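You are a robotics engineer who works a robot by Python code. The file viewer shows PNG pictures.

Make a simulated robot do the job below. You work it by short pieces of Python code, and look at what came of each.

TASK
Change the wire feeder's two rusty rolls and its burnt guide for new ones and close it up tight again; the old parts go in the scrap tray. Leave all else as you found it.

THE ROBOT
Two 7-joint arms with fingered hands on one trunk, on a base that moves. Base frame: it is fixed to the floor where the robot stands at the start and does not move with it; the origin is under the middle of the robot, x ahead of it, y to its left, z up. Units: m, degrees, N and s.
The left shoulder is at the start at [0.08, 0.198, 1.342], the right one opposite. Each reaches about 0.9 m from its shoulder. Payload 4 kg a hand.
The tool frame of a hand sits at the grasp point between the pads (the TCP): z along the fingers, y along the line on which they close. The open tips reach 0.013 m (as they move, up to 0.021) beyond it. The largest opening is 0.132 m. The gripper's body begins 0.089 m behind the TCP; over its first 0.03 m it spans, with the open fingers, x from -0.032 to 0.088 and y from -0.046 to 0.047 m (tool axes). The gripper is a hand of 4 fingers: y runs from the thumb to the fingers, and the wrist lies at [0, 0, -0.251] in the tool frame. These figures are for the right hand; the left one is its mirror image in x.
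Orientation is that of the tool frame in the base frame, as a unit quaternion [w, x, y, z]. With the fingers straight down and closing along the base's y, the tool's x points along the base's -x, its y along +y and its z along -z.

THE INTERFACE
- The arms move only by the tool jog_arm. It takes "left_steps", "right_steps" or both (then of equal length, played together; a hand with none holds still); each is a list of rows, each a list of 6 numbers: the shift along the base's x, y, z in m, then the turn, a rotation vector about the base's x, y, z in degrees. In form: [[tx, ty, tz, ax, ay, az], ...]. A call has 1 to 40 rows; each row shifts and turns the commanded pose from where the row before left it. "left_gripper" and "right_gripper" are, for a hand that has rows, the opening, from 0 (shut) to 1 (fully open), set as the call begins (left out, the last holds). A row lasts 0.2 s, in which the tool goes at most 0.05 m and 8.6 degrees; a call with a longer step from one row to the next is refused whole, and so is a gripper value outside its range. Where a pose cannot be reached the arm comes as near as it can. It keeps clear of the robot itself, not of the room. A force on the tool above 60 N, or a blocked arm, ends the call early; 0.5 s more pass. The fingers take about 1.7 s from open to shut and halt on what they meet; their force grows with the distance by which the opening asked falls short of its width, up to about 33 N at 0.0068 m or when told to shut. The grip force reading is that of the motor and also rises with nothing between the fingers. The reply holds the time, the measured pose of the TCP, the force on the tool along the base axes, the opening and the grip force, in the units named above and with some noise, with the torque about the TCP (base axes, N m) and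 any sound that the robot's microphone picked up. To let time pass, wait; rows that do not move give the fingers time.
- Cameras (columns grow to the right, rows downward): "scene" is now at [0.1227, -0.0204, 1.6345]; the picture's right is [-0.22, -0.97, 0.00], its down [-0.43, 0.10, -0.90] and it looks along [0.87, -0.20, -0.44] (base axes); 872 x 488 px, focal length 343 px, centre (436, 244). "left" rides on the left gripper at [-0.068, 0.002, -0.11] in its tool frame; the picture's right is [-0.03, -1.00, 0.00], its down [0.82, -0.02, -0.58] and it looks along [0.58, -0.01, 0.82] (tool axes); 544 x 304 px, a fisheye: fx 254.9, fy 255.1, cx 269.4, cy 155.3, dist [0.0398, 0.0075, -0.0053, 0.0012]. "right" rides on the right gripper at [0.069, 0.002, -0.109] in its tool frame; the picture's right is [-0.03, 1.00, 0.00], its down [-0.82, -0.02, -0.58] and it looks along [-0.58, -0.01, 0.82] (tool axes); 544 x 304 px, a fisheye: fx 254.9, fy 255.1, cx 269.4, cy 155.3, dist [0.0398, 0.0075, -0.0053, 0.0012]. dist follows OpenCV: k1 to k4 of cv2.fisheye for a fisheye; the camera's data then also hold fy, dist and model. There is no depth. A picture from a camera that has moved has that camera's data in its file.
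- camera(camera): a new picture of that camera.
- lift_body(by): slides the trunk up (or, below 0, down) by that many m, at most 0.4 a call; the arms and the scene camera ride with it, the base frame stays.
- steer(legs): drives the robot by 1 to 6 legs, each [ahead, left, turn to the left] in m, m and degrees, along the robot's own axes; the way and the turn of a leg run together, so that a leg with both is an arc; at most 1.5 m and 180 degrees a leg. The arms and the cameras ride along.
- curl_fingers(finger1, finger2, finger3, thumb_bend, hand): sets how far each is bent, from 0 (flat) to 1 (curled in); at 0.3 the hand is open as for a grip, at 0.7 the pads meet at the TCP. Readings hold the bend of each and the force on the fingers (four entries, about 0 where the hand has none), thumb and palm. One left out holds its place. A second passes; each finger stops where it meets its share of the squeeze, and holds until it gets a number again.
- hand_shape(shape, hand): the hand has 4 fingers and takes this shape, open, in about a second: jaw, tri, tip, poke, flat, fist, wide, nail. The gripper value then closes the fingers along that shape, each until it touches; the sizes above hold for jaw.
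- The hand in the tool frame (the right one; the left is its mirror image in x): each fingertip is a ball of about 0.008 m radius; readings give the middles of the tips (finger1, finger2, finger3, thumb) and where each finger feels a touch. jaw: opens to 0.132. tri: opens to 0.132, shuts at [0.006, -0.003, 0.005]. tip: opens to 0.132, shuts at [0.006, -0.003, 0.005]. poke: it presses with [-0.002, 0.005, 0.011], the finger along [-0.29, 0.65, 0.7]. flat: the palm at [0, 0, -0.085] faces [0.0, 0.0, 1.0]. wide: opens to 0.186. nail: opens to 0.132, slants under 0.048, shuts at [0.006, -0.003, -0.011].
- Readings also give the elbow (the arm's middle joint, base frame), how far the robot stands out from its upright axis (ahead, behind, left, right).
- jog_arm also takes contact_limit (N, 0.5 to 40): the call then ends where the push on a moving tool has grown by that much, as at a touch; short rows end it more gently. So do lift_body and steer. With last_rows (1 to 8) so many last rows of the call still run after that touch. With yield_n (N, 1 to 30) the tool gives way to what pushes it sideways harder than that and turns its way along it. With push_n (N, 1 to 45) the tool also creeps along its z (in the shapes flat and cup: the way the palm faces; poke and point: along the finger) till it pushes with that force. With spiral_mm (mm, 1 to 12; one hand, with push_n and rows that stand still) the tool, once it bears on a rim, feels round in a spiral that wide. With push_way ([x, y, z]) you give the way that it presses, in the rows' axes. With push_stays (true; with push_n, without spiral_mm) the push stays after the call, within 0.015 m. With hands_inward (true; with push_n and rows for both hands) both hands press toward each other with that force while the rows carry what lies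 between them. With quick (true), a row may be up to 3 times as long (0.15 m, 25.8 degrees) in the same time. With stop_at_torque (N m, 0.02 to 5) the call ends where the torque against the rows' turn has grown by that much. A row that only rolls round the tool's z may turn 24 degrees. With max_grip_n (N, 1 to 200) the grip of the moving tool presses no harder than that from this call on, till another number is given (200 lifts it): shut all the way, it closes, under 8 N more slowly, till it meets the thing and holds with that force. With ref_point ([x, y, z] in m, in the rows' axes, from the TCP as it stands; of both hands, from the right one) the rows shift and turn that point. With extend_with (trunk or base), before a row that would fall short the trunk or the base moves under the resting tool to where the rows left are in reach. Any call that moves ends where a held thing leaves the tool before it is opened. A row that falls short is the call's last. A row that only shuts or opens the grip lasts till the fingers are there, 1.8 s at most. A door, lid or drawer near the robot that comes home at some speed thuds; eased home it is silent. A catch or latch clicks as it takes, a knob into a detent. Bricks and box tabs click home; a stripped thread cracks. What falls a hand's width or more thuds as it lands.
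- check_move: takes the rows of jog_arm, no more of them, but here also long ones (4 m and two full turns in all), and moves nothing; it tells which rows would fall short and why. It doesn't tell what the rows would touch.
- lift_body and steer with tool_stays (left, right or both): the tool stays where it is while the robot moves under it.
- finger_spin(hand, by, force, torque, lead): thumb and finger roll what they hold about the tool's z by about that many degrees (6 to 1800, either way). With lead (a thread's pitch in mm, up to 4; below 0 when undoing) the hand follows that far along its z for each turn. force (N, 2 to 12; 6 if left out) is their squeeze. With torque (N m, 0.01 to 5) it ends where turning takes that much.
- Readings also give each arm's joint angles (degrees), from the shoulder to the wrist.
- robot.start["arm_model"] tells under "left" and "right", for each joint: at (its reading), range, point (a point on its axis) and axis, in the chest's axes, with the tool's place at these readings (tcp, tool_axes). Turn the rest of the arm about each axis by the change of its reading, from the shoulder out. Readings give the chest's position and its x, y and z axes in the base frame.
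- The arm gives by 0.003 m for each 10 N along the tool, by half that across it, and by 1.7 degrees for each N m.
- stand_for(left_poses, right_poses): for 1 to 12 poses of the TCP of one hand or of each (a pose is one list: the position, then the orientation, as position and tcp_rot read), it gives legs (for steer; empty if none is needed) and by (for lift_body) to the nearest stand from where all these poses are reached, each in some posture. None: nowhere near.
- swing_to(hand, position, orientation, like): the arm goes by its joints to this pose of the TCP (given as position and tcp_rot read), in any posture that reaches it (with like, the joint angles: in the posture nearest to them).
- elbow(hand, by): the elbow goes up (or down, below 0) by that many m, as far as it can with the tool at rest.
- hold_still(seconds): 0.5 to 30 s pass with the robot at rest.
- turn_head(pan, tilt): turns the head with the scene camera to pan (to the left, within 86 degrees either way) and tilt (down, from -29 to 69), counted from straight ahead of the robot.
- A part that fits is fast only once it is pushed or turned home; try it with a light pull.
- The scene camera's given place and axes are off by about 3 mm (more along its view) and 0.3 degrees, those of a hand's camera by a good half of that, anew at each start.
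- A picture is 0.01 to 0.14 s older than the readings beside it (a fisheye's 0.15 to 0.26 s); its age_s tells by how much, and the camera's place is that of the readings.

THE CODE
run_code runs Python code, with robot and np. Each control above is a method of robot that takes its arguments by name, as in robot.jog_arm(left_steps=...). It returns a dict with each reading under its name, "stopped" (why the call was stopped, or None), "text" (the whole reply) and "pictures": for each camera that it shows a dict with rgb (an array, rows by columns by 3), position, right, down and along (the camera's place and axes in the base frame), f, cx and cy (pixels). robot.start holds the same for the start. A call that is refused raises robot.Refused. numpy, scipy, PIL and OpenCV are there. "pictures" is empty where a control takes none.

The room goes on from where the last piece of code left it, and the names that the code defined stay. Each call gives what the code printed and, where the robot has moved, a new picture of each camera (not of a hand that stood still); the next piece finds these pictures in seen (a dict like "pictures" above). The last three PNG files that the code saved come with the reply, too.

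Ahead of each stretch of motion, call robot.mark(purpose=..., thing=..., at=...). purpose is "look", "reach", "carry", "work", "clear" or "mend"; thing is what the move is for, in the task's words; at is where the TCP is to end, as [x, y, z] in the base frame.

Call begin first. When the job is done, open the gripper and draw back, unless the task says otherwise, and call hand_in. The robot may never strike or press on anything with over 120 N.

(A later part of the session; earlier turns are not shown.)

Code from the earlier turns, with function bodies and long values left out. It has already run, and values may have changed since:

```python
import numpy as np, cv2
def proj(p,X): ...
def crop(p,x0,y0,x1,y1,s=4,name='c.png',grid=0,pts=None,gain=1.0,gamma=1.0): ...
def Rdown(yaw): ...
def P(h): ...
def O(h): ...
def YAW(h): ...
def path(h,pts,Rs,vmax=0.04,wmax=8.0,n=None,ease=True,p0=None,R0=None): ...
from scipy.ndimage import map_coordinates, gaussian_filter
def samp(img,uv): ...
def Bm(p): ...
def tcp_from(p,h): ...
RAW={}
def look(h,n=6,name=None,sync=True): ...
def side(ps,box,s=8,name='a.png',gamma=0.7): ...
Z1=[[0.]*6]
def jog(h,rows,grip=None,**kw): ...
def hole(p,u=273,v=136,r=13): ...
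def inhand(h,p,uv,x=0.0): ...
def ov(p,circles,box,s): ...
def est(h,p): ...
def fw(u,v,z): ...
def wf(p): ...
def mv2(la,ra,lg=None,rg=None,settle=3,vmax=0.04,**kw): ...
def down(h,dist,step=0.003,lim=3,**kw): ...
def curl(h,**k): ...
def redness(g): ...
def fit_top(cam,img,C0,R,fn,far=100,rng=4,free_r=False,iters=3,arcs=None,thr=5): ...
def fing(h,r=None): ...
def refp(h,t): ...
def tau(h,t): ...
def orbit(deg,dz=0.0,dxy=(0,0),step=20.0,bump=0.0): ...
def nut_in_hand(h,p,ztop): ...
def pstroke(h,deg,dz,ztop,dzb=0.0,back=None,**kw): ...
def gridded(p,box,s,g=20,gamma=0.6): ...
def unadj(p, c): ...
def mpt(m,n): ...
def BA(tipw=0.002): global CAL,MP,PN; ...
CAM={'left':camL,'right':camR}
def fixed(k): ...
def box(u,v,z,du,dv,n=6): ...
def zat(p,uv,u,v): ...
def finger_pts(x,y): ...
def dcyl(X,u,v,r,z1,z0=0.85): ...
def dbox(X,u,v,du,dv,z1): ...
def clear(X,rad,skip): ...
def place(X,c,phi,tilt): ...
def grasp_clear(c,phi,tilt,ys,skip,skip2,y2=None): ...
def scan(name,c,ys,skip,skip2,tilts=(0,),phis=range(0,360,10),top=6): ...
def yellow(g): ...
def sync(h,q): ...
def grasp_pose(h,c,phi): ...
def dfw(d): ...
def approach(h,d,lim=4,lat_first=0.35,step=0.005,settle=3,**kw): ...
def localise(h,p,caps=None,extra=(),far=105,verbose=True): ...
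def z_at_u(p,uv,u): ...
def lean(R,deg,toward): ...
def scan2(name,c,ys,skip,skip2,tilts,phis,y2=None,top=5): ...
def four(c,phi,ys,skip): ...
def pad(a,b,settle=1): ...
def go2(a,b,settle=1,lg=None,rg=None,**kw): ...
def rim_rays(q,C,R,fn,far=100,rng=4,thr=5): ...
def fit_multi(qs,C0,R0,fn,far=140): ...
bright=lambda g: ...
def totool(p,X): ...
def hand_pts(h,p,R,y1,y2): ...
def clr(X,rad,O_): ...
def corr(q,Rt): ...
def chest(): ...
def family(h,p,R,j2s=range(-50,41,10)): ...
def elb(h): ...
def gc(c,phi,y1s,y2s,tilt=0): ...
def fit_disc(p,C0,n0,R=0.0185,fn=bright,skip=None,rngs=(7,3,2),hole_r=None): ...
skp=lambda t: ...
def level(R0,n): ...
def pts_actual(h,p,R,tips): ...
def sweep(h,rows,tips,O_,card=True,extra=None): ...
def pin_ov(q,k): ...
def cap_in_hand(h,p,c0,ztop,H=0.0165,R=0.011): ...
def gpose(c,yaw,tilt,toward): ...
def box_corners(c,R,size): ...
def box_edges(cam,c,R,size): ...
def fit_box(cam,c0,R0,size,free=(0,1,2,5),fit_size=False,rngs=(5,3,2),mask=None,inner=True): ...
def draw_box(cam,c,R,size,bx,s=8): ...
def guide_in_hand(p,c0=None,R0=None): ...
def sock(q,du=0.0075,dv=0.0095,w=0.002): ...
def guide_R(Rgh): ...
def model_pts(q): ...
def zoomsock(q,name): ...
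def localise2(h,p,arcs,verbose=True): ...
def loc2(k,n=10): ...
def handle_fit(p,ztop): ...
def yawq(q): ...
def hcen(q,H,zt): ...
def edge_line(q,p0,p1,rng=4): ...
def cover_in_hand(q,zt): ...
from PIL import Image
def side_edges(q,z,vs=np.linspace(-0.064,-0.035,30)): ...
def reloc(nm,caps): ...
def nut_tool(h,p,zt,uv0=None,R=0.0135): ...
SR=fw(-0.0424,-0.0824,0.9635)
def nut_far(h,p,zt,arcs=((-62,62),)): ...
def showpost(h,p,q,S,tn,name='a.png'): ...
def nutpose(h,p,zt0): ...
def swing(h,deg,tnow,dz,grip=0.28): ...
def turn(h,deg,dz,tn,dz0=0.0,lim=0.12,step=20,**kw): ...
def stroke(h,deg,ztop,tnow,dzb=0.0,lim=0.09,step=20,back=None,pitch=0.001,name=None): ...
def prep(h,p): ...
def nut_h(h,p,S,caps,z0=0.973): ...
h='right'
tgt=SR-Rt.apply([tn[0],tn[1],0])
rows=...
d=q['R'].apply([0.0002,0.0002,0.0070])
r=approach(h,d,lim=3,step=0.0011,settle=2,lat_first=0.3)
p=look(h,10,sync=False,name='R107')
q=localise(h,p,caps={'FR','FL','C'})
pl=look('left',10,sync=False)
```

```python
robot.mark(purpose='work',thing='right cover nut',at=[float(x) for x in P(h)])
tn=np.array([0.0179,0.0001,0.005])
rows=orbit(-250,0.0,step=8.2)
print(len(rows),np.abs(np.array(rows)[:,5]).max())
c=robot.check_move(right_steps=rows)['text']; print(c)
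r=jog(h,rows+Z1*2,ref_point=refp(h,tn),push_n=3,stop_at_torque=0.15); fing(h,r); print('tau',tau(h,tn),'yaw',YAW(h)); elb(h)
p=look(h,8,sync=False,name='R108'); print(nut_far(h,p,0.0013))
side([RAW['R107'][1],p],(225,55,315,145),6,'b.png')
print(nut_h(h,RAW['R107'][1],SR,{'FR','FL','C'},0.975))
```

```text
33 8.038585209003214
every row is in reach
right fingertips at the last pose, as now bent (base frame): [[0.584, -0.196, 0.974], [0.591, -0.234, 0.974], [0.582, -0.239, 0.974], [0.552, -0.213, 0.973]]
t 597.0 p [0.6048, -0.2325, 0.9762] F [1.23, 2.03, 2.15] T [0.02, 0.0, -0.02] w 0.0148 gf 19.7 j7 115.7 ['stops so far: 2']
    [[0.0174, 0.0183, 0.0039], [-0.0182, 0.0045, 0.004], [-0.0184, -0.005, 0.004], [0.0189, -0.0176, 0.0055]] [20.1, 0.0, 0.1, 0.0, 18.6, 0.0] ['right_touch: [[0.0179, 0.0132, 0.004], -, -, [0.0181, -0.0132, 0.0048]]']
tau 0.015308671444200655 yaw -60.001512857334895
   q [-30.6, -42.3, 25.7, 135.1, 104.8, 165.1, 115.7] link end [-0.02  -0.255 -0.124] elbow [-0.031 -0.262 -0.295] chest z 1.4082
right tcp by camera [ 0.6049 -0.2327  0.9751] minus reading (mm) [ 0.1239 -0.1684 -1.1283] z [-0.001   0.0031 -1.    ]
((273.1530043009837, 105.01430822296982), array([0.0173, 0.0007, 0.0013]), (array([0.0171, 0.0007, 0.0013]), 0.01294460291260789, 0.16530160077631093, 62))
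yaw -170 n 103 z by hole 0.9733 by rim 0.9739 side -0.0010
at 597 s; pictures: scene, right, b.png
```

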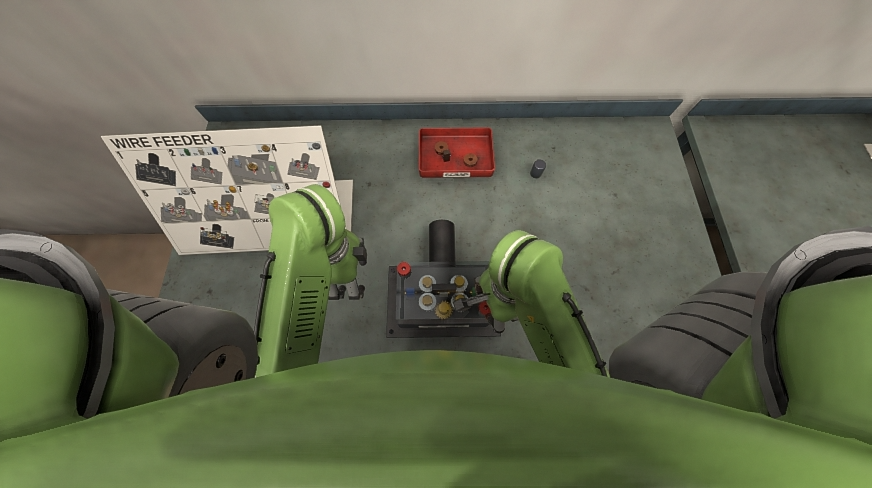

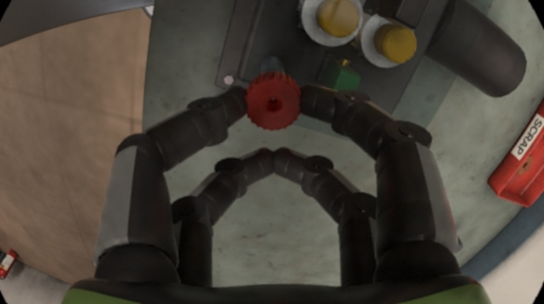

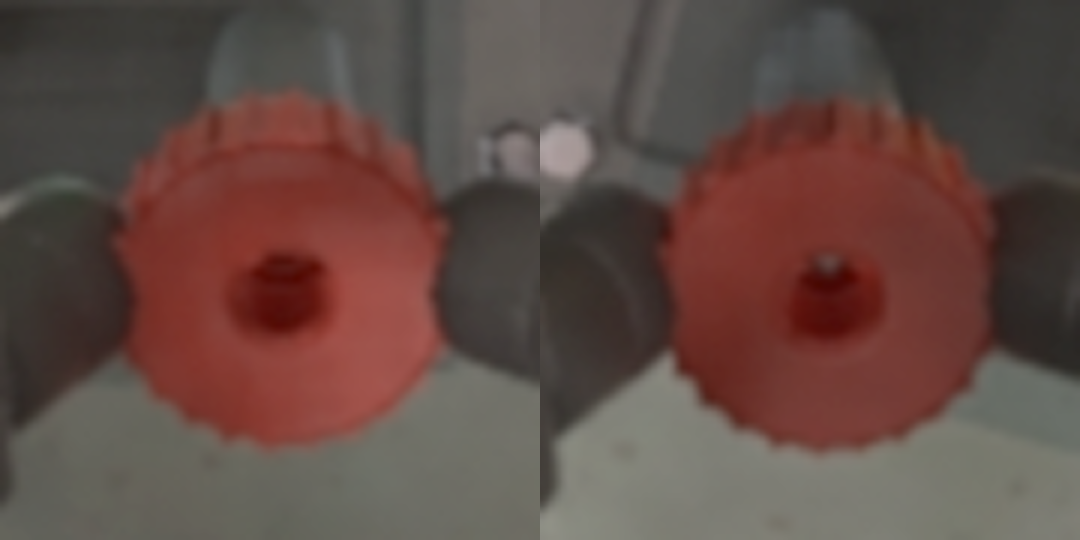

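```python
r,t,p1,q1=stroke(h,-295,0.9758,[0.0174,0.0006],0.0015,lim=0.1,step=20,back=290,pitch=0.0008,name='R109'); TOTR=250+295
print(r['stopped']); side([p1,q1],(225,55,315,145),6,'b.png'); elb(h)
Image.fromarray(p1['rgb'].astype('uint8')).resize((1088,608),Image.LANCZOS).save('a.png')
for k in (RAW['R108'][1],q1): print(nut_h(h,k,SR,{'FR','BR'},0.975))
```

```text
t 601.8 p [0.5853, -0.2309, 0.9787] F [0.3, 0.09, 0.45] T [0.02, 0.01, -0.01] w 0.0376 gf 0.1 j7 -148.1 ['stops so far: 2']
   yaw -129.94573678387647
   q [-35.9, -64.0, 51.1, 121.9, 125.8, 140.6, -148.1] link end [-0.045 -0.286 -0.074] elbow [-0.046 -0.287 -0.245] chest z 1.4079
right tcp by camera [ 0.585  -0.2324  0.9769] minus reading (mm) [-0.3371 -1.5262 -1.8151] z [-0.0035  0.0032 -1.    ]
   open [ 0.0185 -0.001   0.002 ] [ 0.017  -0.0014  0.0032] top by size 0.9746 z 0.9778
t 606.7 p [0.6034, -0.2332, 0.9742] F [0.5, -0.83, 0.86] T [0.03, -0.01, -0.02] w 0.0146 gf 20.2 j7 128.8 ['stops so far: 2']
    [[0.0187, 0.0181, 0.0044], [-0.0187, 0.0044, 0.0038], [-0.0183, -0.0047, 0.0044], [0.0196, -0.0183, 0.0056]] [18.9, 0.0, 0.0, 0.0, 18.6, 0.1] ['right_touch: [[0.0188, 0.0128, 0.0038], -, -, [0.0196, -0.0122, 0.0056]]']
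   yaw -64.5206571623393 tau -0.034
right tcp by camera [ 0.6037 -0.2338  0.9739] minus reading (mm) [ 0.2725 -0.5813 -0.3057] z [ 0.0022  0.0025 -1.    ]
   shut [ 0.0189  0.0009 -0.0011] z 0.9740
None
   q [-30.9, -39.4, 18.5, 136.8, 112.9, 156.1, 128.8] link end [-0.014 -0.252 -0.13 ] elbow [-0.036 -0.266 -0.299] chest z 1.4246
yaw -60 n 95 z by hole 0.9750 by rim 0.9739 side 0.0016
yaw -65 n 89 z by hole 0.9738 by rim 0.9738 side 0.0011
at 607 s; pictures: scene, right, b.png, a.png
```

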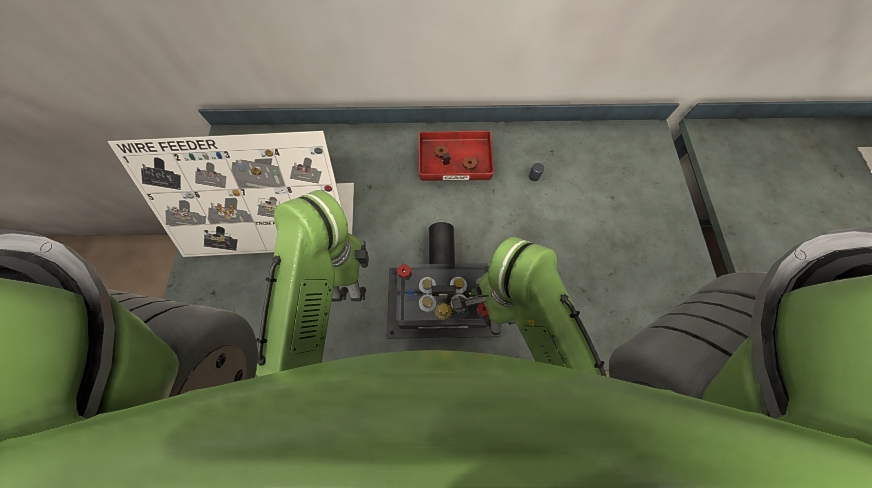

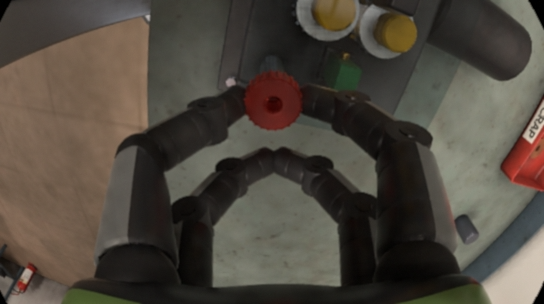

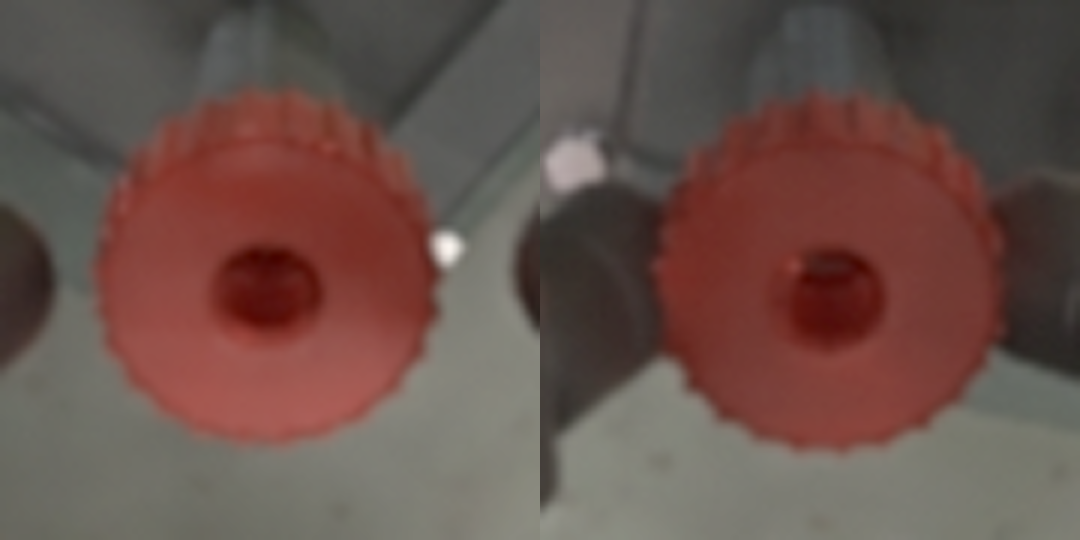

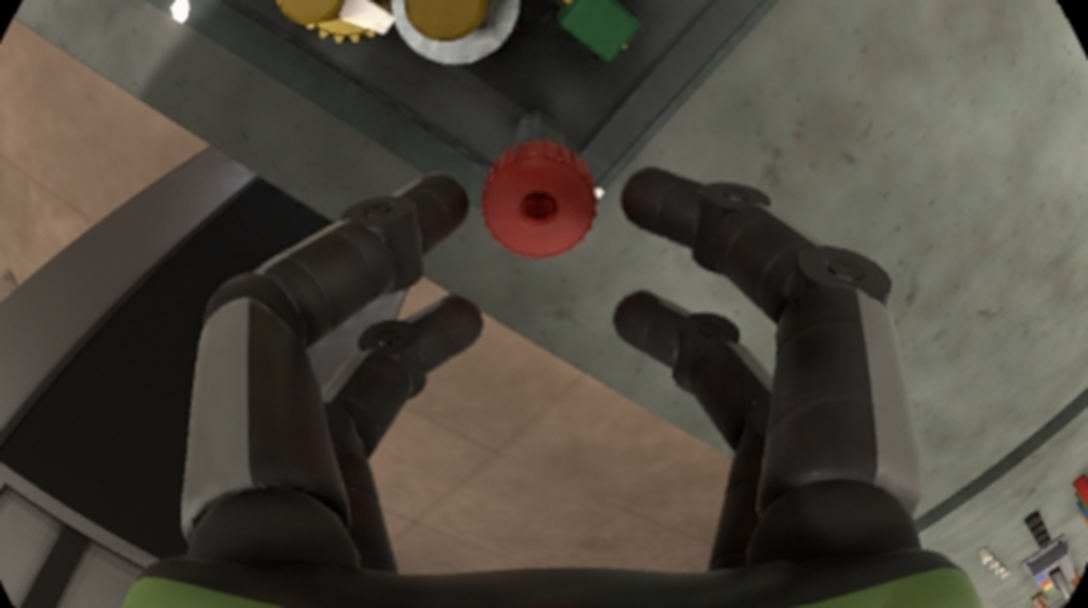

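```python
zt_=0.9751; ims=[]
for i in range(3):
    r,t,p1,q1=stroke(h,-295,zt_,t,0.0,lim=0.1,step=20 if i<2 else 17,back=295,pitch=0.0007); TOTR+=295; zt_-=0.0006; ims+=[q1]
    try: print(nut_h(h,q1,SR,{'FR','BR'},0.974))
    except Exception as e: print(e)
    if r['stopped']: break
side(ims,(225,55,315,145),5,'b.png'); print(TOTR)
```

```text
t 611.4 p [0.5823, -0.2304, 0.9734] F [-0.1, 0.08, -0.07] T [-0.01, -0.02, 0.04] w 0.0379 gf 0.1 j7 -145.1 ['stops so far: 2']
   yaw -129.68907870922473
   q [-36.8, -61.2, 46.4, 122.5, 128.1, 137.5, -145.1] link end [-0.04  -0.286 -0.081] elbow [-0.046 -0.291 -0.252] chest z 1.4193
right tcp by camera [ 0.5819 -0.2301  0.9739] minus reading (mm) [-0.4192  0.2893  0.5377] z [-0.0029  0.0036 -1.    ]
   open [ 0.0178  0.0015 -0.0014] [ 0.0169  0.0014 -0.0001] top by size 0.9738 z 0.9737
t 616.4 p [0.6027, -0.2322, 0.975] F [0.34, -0.23, -0.05] T [0.01, -0.02, 0.0] w 0.0128 gf 20.0 j7 130.7 ['stops so far: 2']
    [[0.0177, 0.0181, 0.0054], [-0.0175, 0.0049, 0.0053], [-0.0183, -0.0043, 0.0054], [0.0178, -0.0175, 0.0054]] [19.2, 0.0, 0.0, 0.1, 17.4, 0.0] ['right_touch: [[0.0182, 0.0128, 0.0045], -, -, [0.0174, -0.0128, 0.0054]]']
   yaw -65.09203918946272 tau 0.034
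right tcp by camera [ 0.6029 -0.234   0.9739] minus reading (mm) [ 0.1511 -1.8299 -1.1387] z [-0.0045 -0.0046 -1.    ]
   shut [ 0.0177  0.0005 -0.0001] z 0.9744
yaw -65 n 90 z by hole 0.9732 by rim 0.9732 side 0.0011
t 622.1 p [0.5838, -0.23, 0.9742] F [0.09, 0.27, 0.11] T [-0.02, 0.01, 0.02] w 0.037 gf 0.2 j7 -144.7 ['stops so far: 2']
   yaw -130.20147074439143
   q [-36.2, -62.4, 48.1, 121.4, 128.8, 136.5, -144.7] link end [-0.043 -0.286 -0.078] elbow [-0.048 -0.289 -0.249] chest z 1.4195
right tcp by camera [ 0.5826 -0.231   0.9733] minus reading (mm) [-1.2225 -1.0068 -0.8655] z [-0.0024  0.0052 -1.    ]
   open [ 0.0183  0.0007 -0.0007] [0.0173 0.0005 0.0008] top by size 0.9730 z 0.9738
t 627.2 p [0.6036, -0.2346, 0.9754] F [1.24, -0.97, -0.13] T [-0.04, -0.01, 0.0] w 0.0142 gf 9.3 j7 132.0 ['stops so far: 2']
    [[0.0176, 0.0181, 0.0053], [-0.0178, 0.0064, 0.005], [-0.0174, -0.005, 0.0051], [0.0177, -0.019, 0.0044]] [8.7, 0.1, 0.0, 0.0, 8.2, 0.0] ['right_touch: [[0.0189, 0.0127, 0.005], -, -, [0.0194, -0.0131, 0.006]]']
   yaw -65.24986295099275 tau 0.017
right tcp by camera [ 0.6034 -0.2349  0.9754] minus reading (mm) [-0.2313 -0.2711 -0.0107] z [ 0.0008 -0.0012 -1.    ]
   shut [ 0.0193 -0.      0.0015] z 0.9754
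yaw -65 n 85 z by hole 0.9729 by rim 0.9727 side 0.0008
t 632.0 p [0.5825, -0.2308, 0.9748] F [0.12, 0.14, -0.11] T [0.02, -0.02, 0.0] w 0.0376 gf 0.1 j7 -144.4 ['stops so far: 2']
   yaw -130.2012050535342
   q [-36.6, -62.4, 47.8, 121.8, 128.6, 136.8, -144.4] link end [-0.042 -0.286 -0.078] elbow [-0.048 -0.291 -0.249] chest z 1.4205
right tcp by camera [ 0.5821 -0.23    0.9748] minus reading (mm) [-0.3766  0.8213 -0.0138] z [-0.0023  0.0041 -1.    ]
   open [0.0189 0.0012 0.0009] [0.0175 0.0006 0.0028] top by size 0.9720 z 0.9748
t 637.5 p [0.604, -0.2323, 0.9729] F [-4.06, 0.89, -2.04] T [-0.08, 0.01, 0.08] w 0.0143 gf 20.2 j7 130.4 ['stops so far: 2']
    [[0.0187, 0.0172, 0.0041], [-0.0186, 0.0067, 0.0054], [-0.0181, -0.0038, 0.0051], [0.019, -0.019, 0.0037]] [16.0, 0.0, 0.1, 0.0, 19.5, 0.0] ['right_touch: [[0.0191, 0.0118, 0.0046], -, -, [0.0184, -0.0139, 0.0039]]']
   yaw -65.408260623844 tau 0.009
right tcp by camera [ 0.6039 -0.2333  0.9733] minus reading (mm) [-0.113  -1.0109  0.3726] z [-0.0067 -0.001  -1.    ]
   shut [ 0.0187 -0.0007 -0.0002] z 0.9731
yaw -65 n 89 z by hole 0.9717 by rim 0.9720 side 0.0010
1430
at 638 s; pictures: scene, b.png
```

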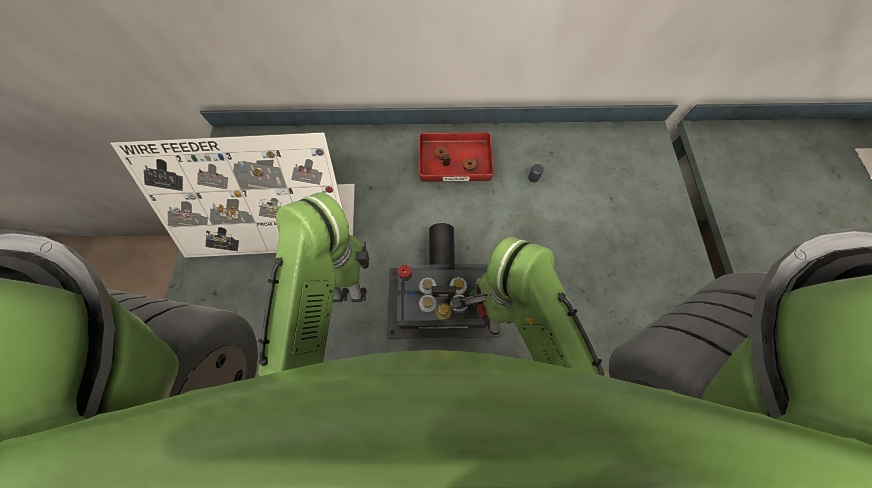

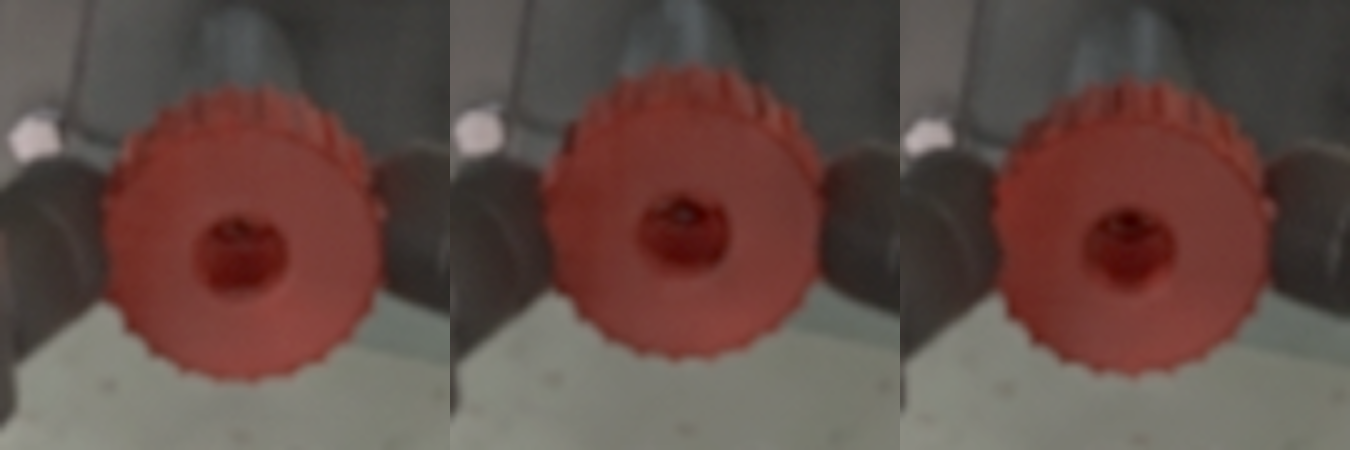

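```python
zt_=0.9732; ims=[]
for i in range(2):
    r,t,p1,q1=stroke(h,-295,zt_,t,0.0005,lim=0.09,step=12,back=295,pitch=0.0003); TOTR+=295; zt_-=0.0005; ims+=[q1]
    try: print(nut_h(h,q1,SR,{'FR','BR'},0.972))
    except Exception as e: print(e)
    if r['stopped']: break
side(ims,(225,55,315,145),5,'b.png'); print(TOTR)
```

```text
t 643.1 p [0.5831, -0.23, 0.974] F [0.26, 0.15, 0.07] T [0.0, 0.0, 0.0] w 0.0382 gf 0.1 j7 -145.6 ['stops so far: 2']
   yaw -130.2022616322474
   q [-36.2, -60.8, 46.3, 122.1, 128.0, 137.6, -145.6] link end [-0.041 -0.284 -0.082] elbow [-0.046 -0.288 -0.254] chest z 1.4215
right tcp by camera [ 0.5846 -0.2303  0.9738] minus reading (mm) [ 1.5225 -0.297  -0.1757] z [-0.0049  0.0018 -1.    ]
   open [ 0.0174 -0.0003  0.0007] [ 0.0165 -0.0004  0.0016] top by size 0.9723 z 0.9739
t 649.6 p [0.6037, -0.2348, 0.9725] F [4.51, -4.7, -0.02] T [0.0, -0.01, -0.04] w 0.0142 gf 19.8 j7 133.2 ['stops so far: 2']
    [[0.0186, 0.0172, 0.0057], [-0.0176, 0.005, 0.0043], [-0.0183, -0.0045, 0.0034], [0.018, -0.0174, 0.0051]] [20.2, 0.0, 0.0, 0.0, 18.5, 0.1] ['right_touch: [[0.0194, 0.013, 0.0043], -, -, [0.0191, -0.0128, 0.0049]]']
   yaw -65.408260623844 tau 0.005
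right tcp by camera [ 0.6042 -0.2353  0.9727] minus reading (mm) [ 0.4967 -0.4946  0.1862] z [ 0.0041  0.0019 -1.    ]
   shut [ 0.0201  0.0009 -0.0004] z 0.9726
yaw -65 n 83 z by hole 0.9713 by rim 0.9711 side 0.0011
t 656.2 p [0.5834, -0.2285, 0.9745] F [0.08, -0.06, 0.05] T [-0.01, -0.01, -0.05] w 0.0377 gf 0.0 j7 -142.8 ['stops so far: 2']
   yaw -130.2016729251576
   q [-37.2, -63.4, 49.9, 119.9, 129.6, 135.3, -142.8] link end [-0.042 -0.288 -0.075] elbow [-0.045 -0.291 -0.247] chest z 1.4214
right tcp by camera [ 0.583  -0.229   0.9746] minus reading (mm) [-0.3753 -0.4673  0.0625] z [-0.004   0.0022 -1.    ]
   open [0.0172 0.0022 0.0018] [0.0153 0.0019 0.0047] top by size 0.9698 z 0.9745
t 663.4 p [0.6038, -0.2337, 0.9709] F [1.05, -0.51, -0.42] T [-0.06, -0.06, 0.0] w 0.0158 gf 20.2 j7 134.4 ['stops so far: 2']
    [[0.018, 0.0181, 0.0043], [-0.0177, 0.0057, 0.0042], [-0.0183, -0.0052, 0.0037], [0.018, -0.0182, 0.0038]] [17.9, 0.0, 0.1, 0.0, 17.0, 0.0] ['right_touch: [[0.0177, 0.0128, 0.0047], -, -, [0.018, -0.0129, 0.0041]]']
   yaw -65.0918350479021 tau 0.007
right tcp by camera [ 0.6032 -0.2341  0.9707] minus reading (mm) [-0.5819 -0.3991 -0.207 ] z [-0.0012 -0.0021 -1.    ]
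   shut [ 0.0185  0.0004 -0.0017] z 0.9708
yaw -65 n 88 z by hole 0.9707 by rim 0.9707 side 0.0010
2020
at 663 s; pictures: scene, left, b.png
```

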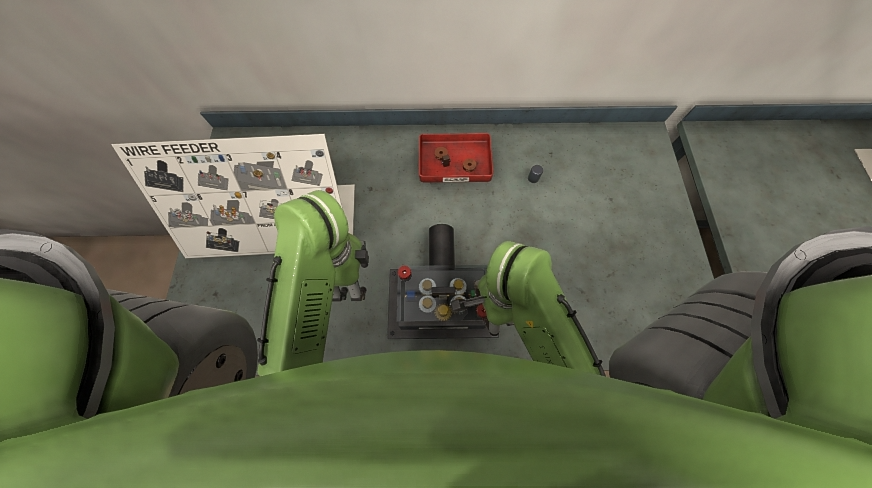

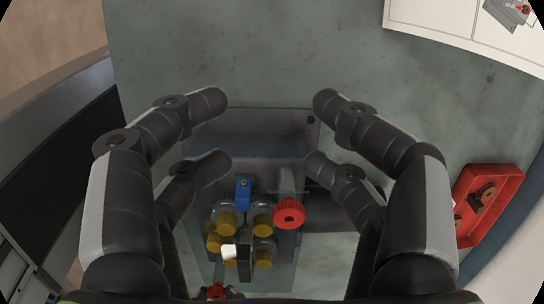

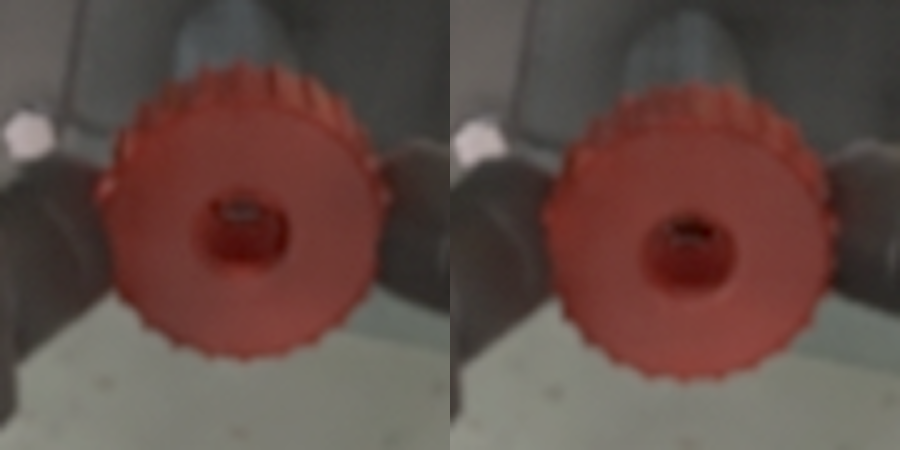

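```python
zt_=0.9724; ims=[]
r,t,p1,q1=stroke(h,-295,zt_,t,0.0025,lim=0.09,step=11,back=295,pitch=0.0); TOTR+=295; ims+=[q1]
try: print(nut_h(h,q1,SR,{'FR','BR'},0.972))
except Exception as e: print(e)
print(r['stopped'])
side([p1,q1],(225,55,315,145),5,'b.png'); print(TOTR)
```

```text
t 669.6 p [0.5842, -0.2296, 0.9768] F [0.25, -0.29, -0.16] T [-0.01, 0.01, -0.01] w 0.0377 gf 0.0 j7 -144.1 ['stops so far: 2']
   yaw -130.04962595279036
   q [-36.2, -64.5, 51.1, 119.8, 129.5, 135.6, -144.1] link end [-0.045 -0.287 -0.072] elbow [-0.048 -0.289 -0.244] chest z 1.4201
right tcp by camera [ 0.5856 -0.2305  0.976 ] minus reading (mm) [ 1.368  -0.8908 -0.7916] z [-0.0042  0.0034 -1.    ]
   open [0.0186 0.     0.004 ] [ 0.0162 -0.0002  0.0084] top by size 0.9680 z 0.9764
Traceback (most recent call last):
  File "code237", line 2, in <module>
    r,t,p1,q1=stroke(h,-295,zt_,t,0.0025,lim=0.09,step=11,back=295,pitch=0.0); TOTR+=295; ims+=[q1]
              ~~~~~~^^^^^^^^^^^^^^^^^^^^^^^^^^^^^^^^^^^^^^^^^^^^^^^^^^^^^^^^^
  File "code220", line 5, in stroke
    if r['stopped'] or F>2 or abs(t[1])>0.0035 or abs(t[0]-TPP[h][0])>0.0035 or abs(z-ztop)>0.004: raise RuntimeError('check')
                                                                                                   ^^^^^^^^^^^^^^^^^^^^^^^^^^^
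RuntimeError: check
at 670 s; pictures: scene, right, left
```

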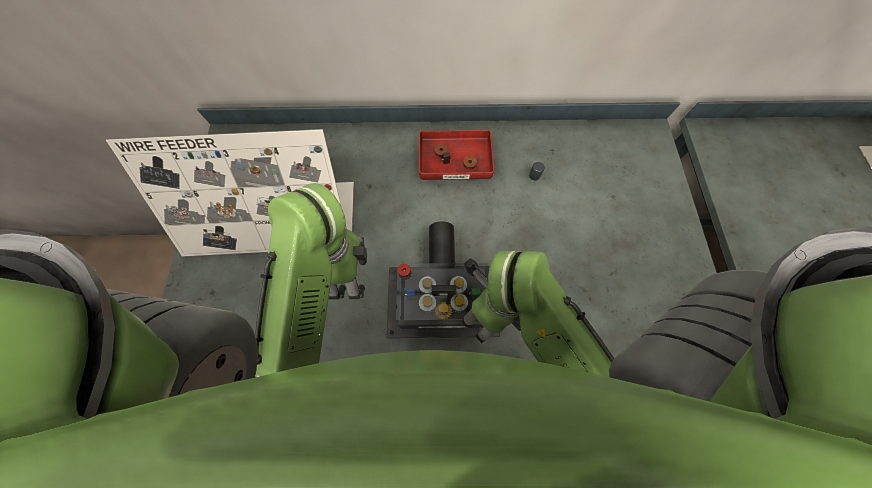

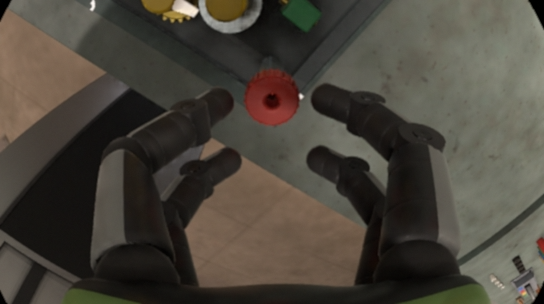

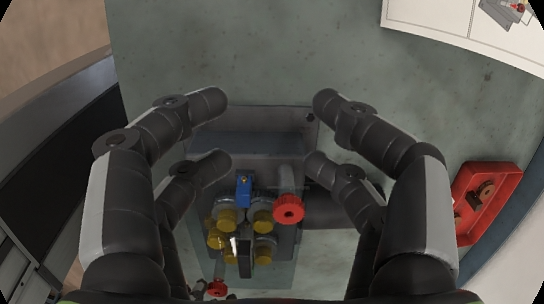

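```python
print(wf(P('left')))
r=jog(h,[[0,0,-0.0018,0,0,0]]*2)
r=turn(h,-295,0.0,[0.0182,-0.0001],0.0,lim=0.09,step=11); TOTR+=295
q1=look(h,4,sync=False); z=(q1['tcp'][2]+P(h)[2])/2; t,c,e=nutpose(h,q1,z-0.972); print(t,z)
try: print(nut_h(h,q1,SR,{'FR','BR'},0.972))
except Exception as e: print(e)
print(r['stopped'])
```

```text
[0.0215 0.1797 1.0135]
t 670.5 p [0.5847, -0.2312, 0.9694] F [0.0, -0.5, 1.6] T [0.03, 0.03, 0.01] w 0.0377 gf 0.1 j7 -144.3 ['stops so far: 2']
t 673.0 p [0.576, -0.2251, 0.9709] F [-2.8, 1.4, -0.4] T [0.02, 0.0, 0.05] w 0.0149 gf 20.3 j7 -120.8 ['stops so far: 2', 'stopped in row 6 (right hand): the torque grew by the amount asked; the commanded pose is now the measured one']
    [[0.018, 0.0194, 0.004], [-0.018, 0.0049, 0.0047], [-0.0185, -0.0037, 0.0036], [0.0181, -0.0154, 0.0046]] [16.5, 0.0, 0.0, 0.0, 20.9, 0.1] ['right_touch: [[0.0197, 0.0151, 0.0049], -, -, [0.019, -0.0116, 0.0047]]']
   yaw -153.87381660279547 tau 0.005
right tcp by camera [ 0.5765 -0.2229  0.9701] minus reading (mm) [ 0.4641  2.1546 -0.7672] z [-0.0059  0.0045 -1.    ]
[ 0.0198  0.0013 -0.0015] 0.9705163913545742
yaw -154 n 26 z by hole 0.9694 by rim 0.9695 side -0.0005
stopped in row 6 (right hand): the torque grew by the amount asked; the commanded pose is now the measured one
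at 673 s; pictures: scene, right
```

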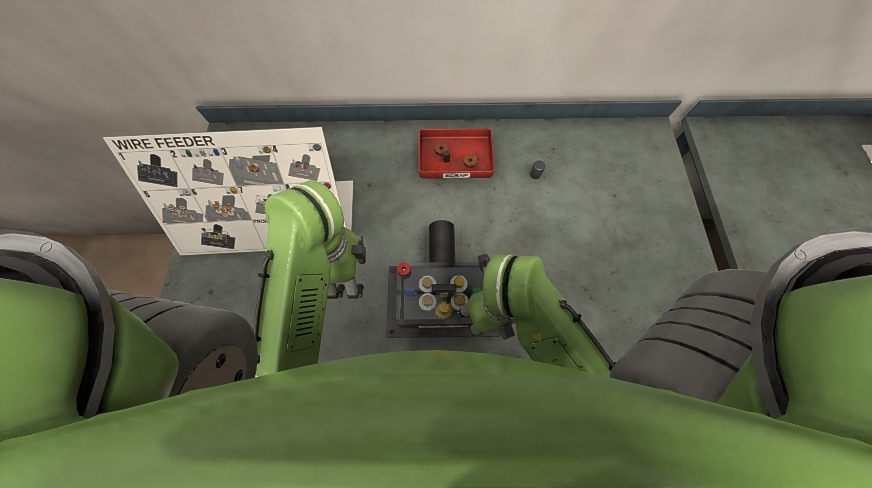

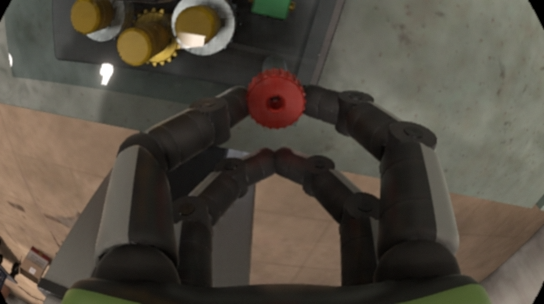

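```python
d=O(h).apply([0.0008,0.0009,0]); d[2]=0.0015
y0=YAW(h)
rows=[list(map(float,np.r_[d,0,0,0]))]+[[0,0,0,0,0,-3]]*3+[[0,0,0,0,0,-5]]*2+[[0,0,0,0,0,-8]]*31+[[0,0,0,0,0,-3]]+Z1*2
r=jog(h,rows,ref_point=refp(h,[0.0187,0.0003,0.005]),stop_at_torque=0.09); fing(h,r); print('turned',(YAW(h)-y0),'tau %.3f'%tau(h,[0.019,0.0005,0.005]))
q2=look(h,4,sync=False); side([q1,q2],(225,55,315,145),6,'b.png')
```

```text
t 683.5 p [0.6108, -0.2312, 0.9722] F [2.0, -1.3, 1.5] T [-0.02, 0.01, 0.12] w 0.0148 gf 20.2 j7 105.2 ['stops so far: 2', 'stopped in row 35 (right hand): the torque grew by the amount asked; the commanded pose is now the measured one']
    [[0.0172, 0.0195, 0.004], [-0.018, 0.0049, 0.0047], [-0.0185, -0.0037, 0.0036], [0.0181, -0.0154, 0.0046]] [17.3, 0.1, 0.0, 0.0, 20.1, 0.1] ['right_touch: [[0.0195, 0.0151, 0.0038], -, -, [0.0187, -0.012, 0.0048]]']
turned 114.35730377745838 tau 0.126
right tcp by camera [ 0.6117 -0.2314  0.9695] minus reading (mm) [ 0.9482 -0.1838 -2.6921] z [-0.0016 -0.0065 -1.    ]
at 683 s; pictures: scene, right, b.png
```

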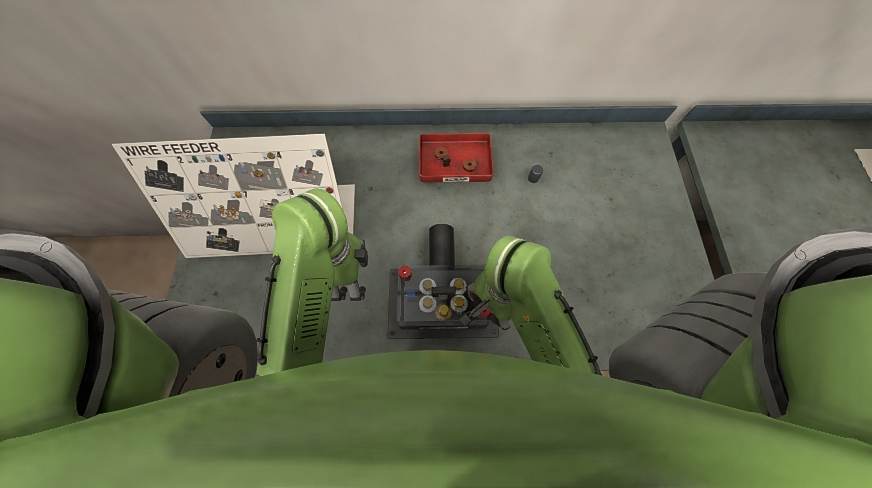

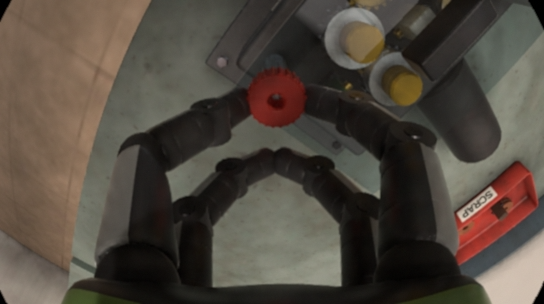

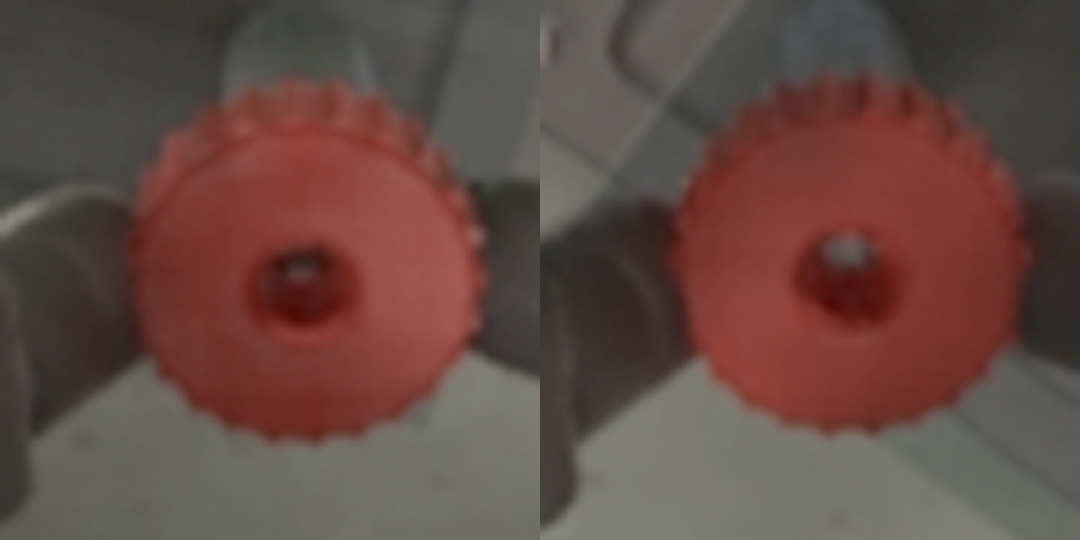

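```python
y0=YAW(h)
r=jog(h,[[0,0,0,0,0,-1.5]]*14+Z1*2,ref_point=refp(h,[0.019,0.001,0.005]),stop_at_torque=0.05); fing(h,r); print('turned',YAW(h)-y0,'tau %.3f'%tau(h,[0.019,0.001,0.005]))
q3=look(h,6,sync=False); side([q2,q3],(225,55,315,145),7,'b.png')
print(nut_h(h,q3,SR,{'FR','BR'},0.972))
for nm in [k for k in RAW if RAW[k][0]=='right'][:14]:
    t_,R_=tcp_from(RAW[nm][1],'right'); y=R_.apply([0,1,0]); print(nm,wf(t_),round(np.degrees(np.arctan2(-y[0],y[1]))))
```

```text
t 685.0 p [0.6091, -0.2325, 0.9719] F [-0.6, -3.1, -2.7] T [-0.02, -0.04, 0.18] w 0.0146 gf 20.1 j7 112.6 ['stops so far: 2', 'stopped in row 5 (right hand): the torque grew by the amount asked; the commanded pose is now the measured one']
    [[0.018, 0.0187, 0.0036], [-0.018, 0.0049, 0.0047], [-0.0185, -0.0037, 0.0036], [0.0181, -0.0154, 0.0046]] [15.3, 0.0, 0.0, 0.0, 19.0, 0.1] ['right_touch: [[0.019, 0.0146, 0.0037], -, -, [0.0184, -0.0125, 0.0042]]']
turned -5.662788125464175 tau 0.132
right tcp by camera [ 0.6102 -0.2327  0.9714] minus reading (mm) [ 1.1492 -0.2489 -0.498 ] z [ 0.0028 -0.0095 -1.    ]
yaw -45 n 104 z by hole 0.9730 by rim 0.9706 side 0.0006
R4 [-0.0145 -0.1846  1.0511] 10
R6 [-0.0344 -0.0801  1.0073] 11
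R7 [-0.0429 -0.0816  0.976 ] -90
R8 [-0.0431 -0.0821  0.9721] -90
R9 [-0.04   -0.0831  0.9727] -90
R10 [-0.0419 -0.0827  0.9729] -78
R11 [-0.0418 -0.0829  0.9728] -78
R12 [-0.0421 -0.0828  0.9712] -40
R13 [-0.043  -0.0838  0.9741] -112
R14 [-0.0431 -0.0834  0.9736] -112
R15 [-0.0432 -0.0823  0.9774] -113
R16 [-0.0429 -0.0915  0.9715] 37
R17 [-0.0419 -0.0789  0.9797] 38
R18 [-0.0419 -0.0789  0.9797] 38
at 685 s; pictures: scene, right, b.png
```

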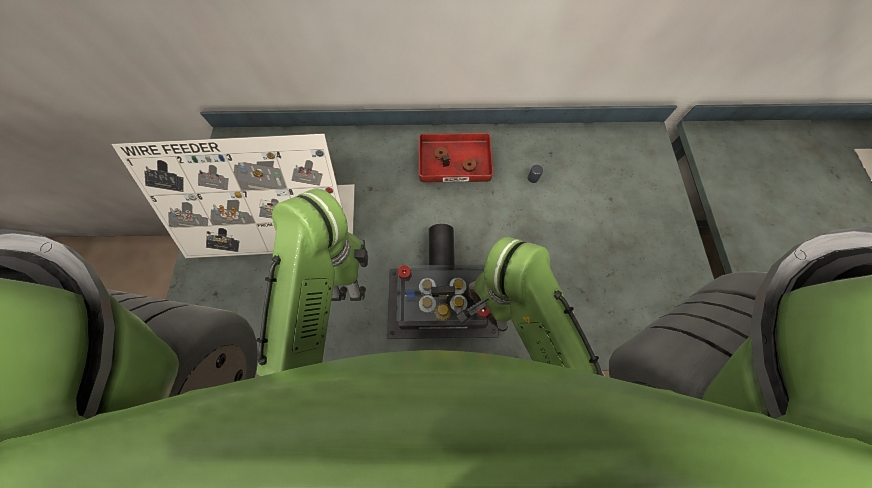

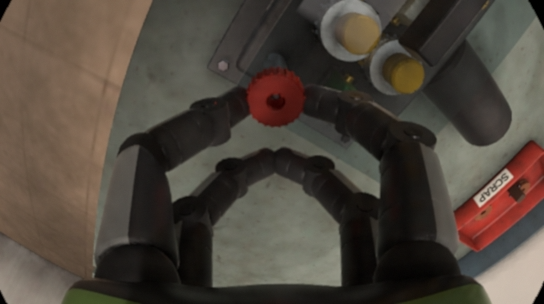

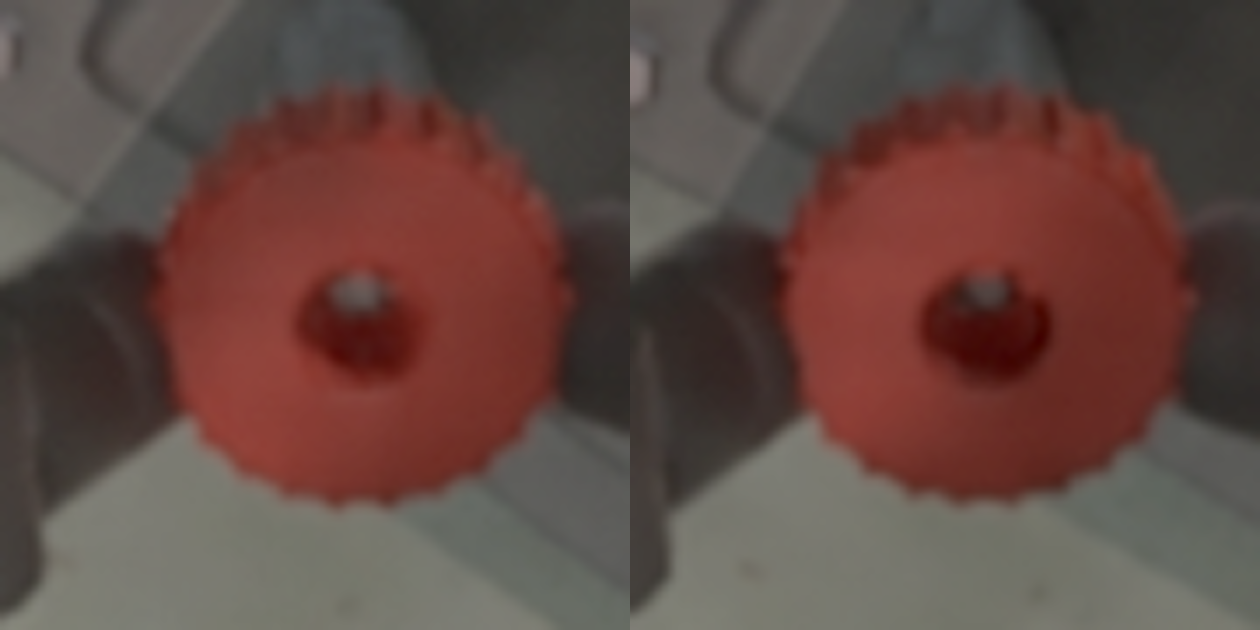

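```python
for nm in ('R6','R7','R8','R9','R10','R11','R12'):
    try: print(nm,nut_h('right',RAW[nm][1],SR,{'FR','BR'},0.972))
    except Exception as e: print(nm,'err',e)
for k in (q2,q3): print('now',nut_h('right',k,SR,{'FR','BR'},0.972))
def phase(h,p,zt,tn):
    img=gaussian_filter(p['rgb'].astype(float),(0.4,0.4,0)); C,R,e,n=fit_top(CAM[h],p['rgb'],np.array([tn[0],tn[1],zt]),0.0135,redness,far=62,rng=5,free_r=True)
    away=C[:2]-CAM[h]['position'][:2]; a0=np.arctan2(away[1],away[0]); an=a0+np.radians(np.arange(-60,60,0.5))
    val=redness(samp(img,proj(CAM[h],C+R*np.c_[np.cos(an),np.sin(an),0*an]))); val=val-np.polyval(np.polyfit(an-a0,val,3),an-a0)
    out=[]
    for N in (20,22,24,26,28):
        z=(val*np.exp(1j*N*an)).mean(); out.append((N,round(abs(z),1),round(np.degrees(np.angle(z))/N,1)))
    return out
for k in (q1,q2,q3): print(yawq(k),phase('right',k,0.0,[0.019,0.001]))
```

```text
R6 yaw 11 n 30 z by hole 0.9734 by rim 0.9717 side 0.0004
R7 yaw -90 n 128 z by hole 0.9700 by rim 0.9699 side 0.0003
R8 yaw -90 n 90 z by hole 0.9706 by rim 0.9710 side 0.0003
R9 yaw -90 n 128 z by hole 0.9706 by rim 0.9721 side 0.0006
R10 yaw -78 n 100 z by hole 0.9710 by rim 0.9728 side 0.0004
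R11 yaw -78 n 96 z by hole 0.9710 by rim 0.9728 side 0.0004
R12 yaw -40 n 72 z by hole 0.9736 by rim 0.9721 side 0.0004
now yaw -40 n 99 z by hole 0.9725 by rim 0.9704 side 0.0010
now yaw -45 n 104 z by hole 0.9730 by rim 0.9706 side 0.0006
-153.9397662912031 [(20, 1.0, 7.1), (22, 1.2, -2.1), (24, 5.7, -1.8), (26, 3.9, -1.6), (28, 0.5, 3.9)]
-39.66795587638889 [(20, 0.6, 2.9), (22, 1.3, -6.4), (24, 5.3, -6.8), (26, 3.9, -6.5), (28, 0.7, 0.3)]
-45.14216875939736 [(20, 1.8, 1.8), (22, 0.7, -3.9), (24, 5.5, -6.5), (26, 3.9, -6.2), (28, 0.9, -0.4)]
at 685 s; pictures: none, as the robot has not moved
```

```python
p0=wf(P('right')); print(p0,YAW('right'),wf(P('left')))
endR=fw(0.02,-0.172,1.06); endL=fw(0.03,0.176,1.06)
b=Z1*2+path('right',[fw(p0[0],p0[1],0.992),fw(-0.015,-0.125,1.03),endR],[O('right'),Rdown(-20),Rdown(11)],vmax=0.018,wmax=7)
a=path('left',[endL],[O('left')],vmax=0.008); a=Z1*max(0,len(b)-len(a))+a
robot.mark(purpose='clear',thing='wire feeder',at=[float(x) for x in endR])
r=go2(a,b,settle=3,lg=0.55,rg=0.55); elb('left'); elb('right')
ps=look('scene',10); pr=look('right',6,sync=False); pl=look('left',6,sync=False)
crop(ps,370,250,550,350,7,'a.png',gamma=0.7)
Image.fromarray(np.hstack([pl['rgb'],pr['rgb']]).astype('uint8')).resize((1632,456),Image.LANCZOS).save('b.png')
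crop(ps,400,110,570,200,7,'c.png',gamma=0.8)
```

```text
[-0.0316 -0.1004  0.9719] -45.17930095080127 [0.0226 0.1786 1.0117]
t 690.9 p [0.6182, 0.0516, 1.061] F [-0.04, -0.04, -0.11] T [0.0, 0.0, 0.0] w 0.0717 gf 0.1 j7 -58.7 ['stops so far: 2']
t 690.9 p [0.6712, -0.2895, 1.0624] F [-0.1, 0.01, 0.23] T [-0.01, -0.03, -0.03] w 0.0728 gf 0.1 j7 23.4 ['stops so far: 2']
   q [-10.3, -66.4, 77.7, 105.4, 110.5, 158.5, -58.7] link end [-0.074  0.225 -0.067] elbow [-0.006  0.213 -0.225] chest z 1.4324
   q [-4.1, -67.6, 76.4, 108.0, 109.5, 159.6, 23.4] link end [-0.077 -0.209 -0.064] elbow [-0.016 -0.204 -0.224] chest z 1.4324
right tcp by camera [ 0.6736 -0.2905  1.062 ] minus reading (mm) [ 2.3572 -1.0404 -0.3571] z [-0.0042 -0.0056 -1.    ]
left tcp by camera [0.6183 0.0529 1.0608] minus reading (mm) [ 0.0665  1.3085 -0.2439] z [ 0.0033  0.0044 -1.    ]
at 691 s; pictures: scene, right, left, a.png, b.png, c.png
```

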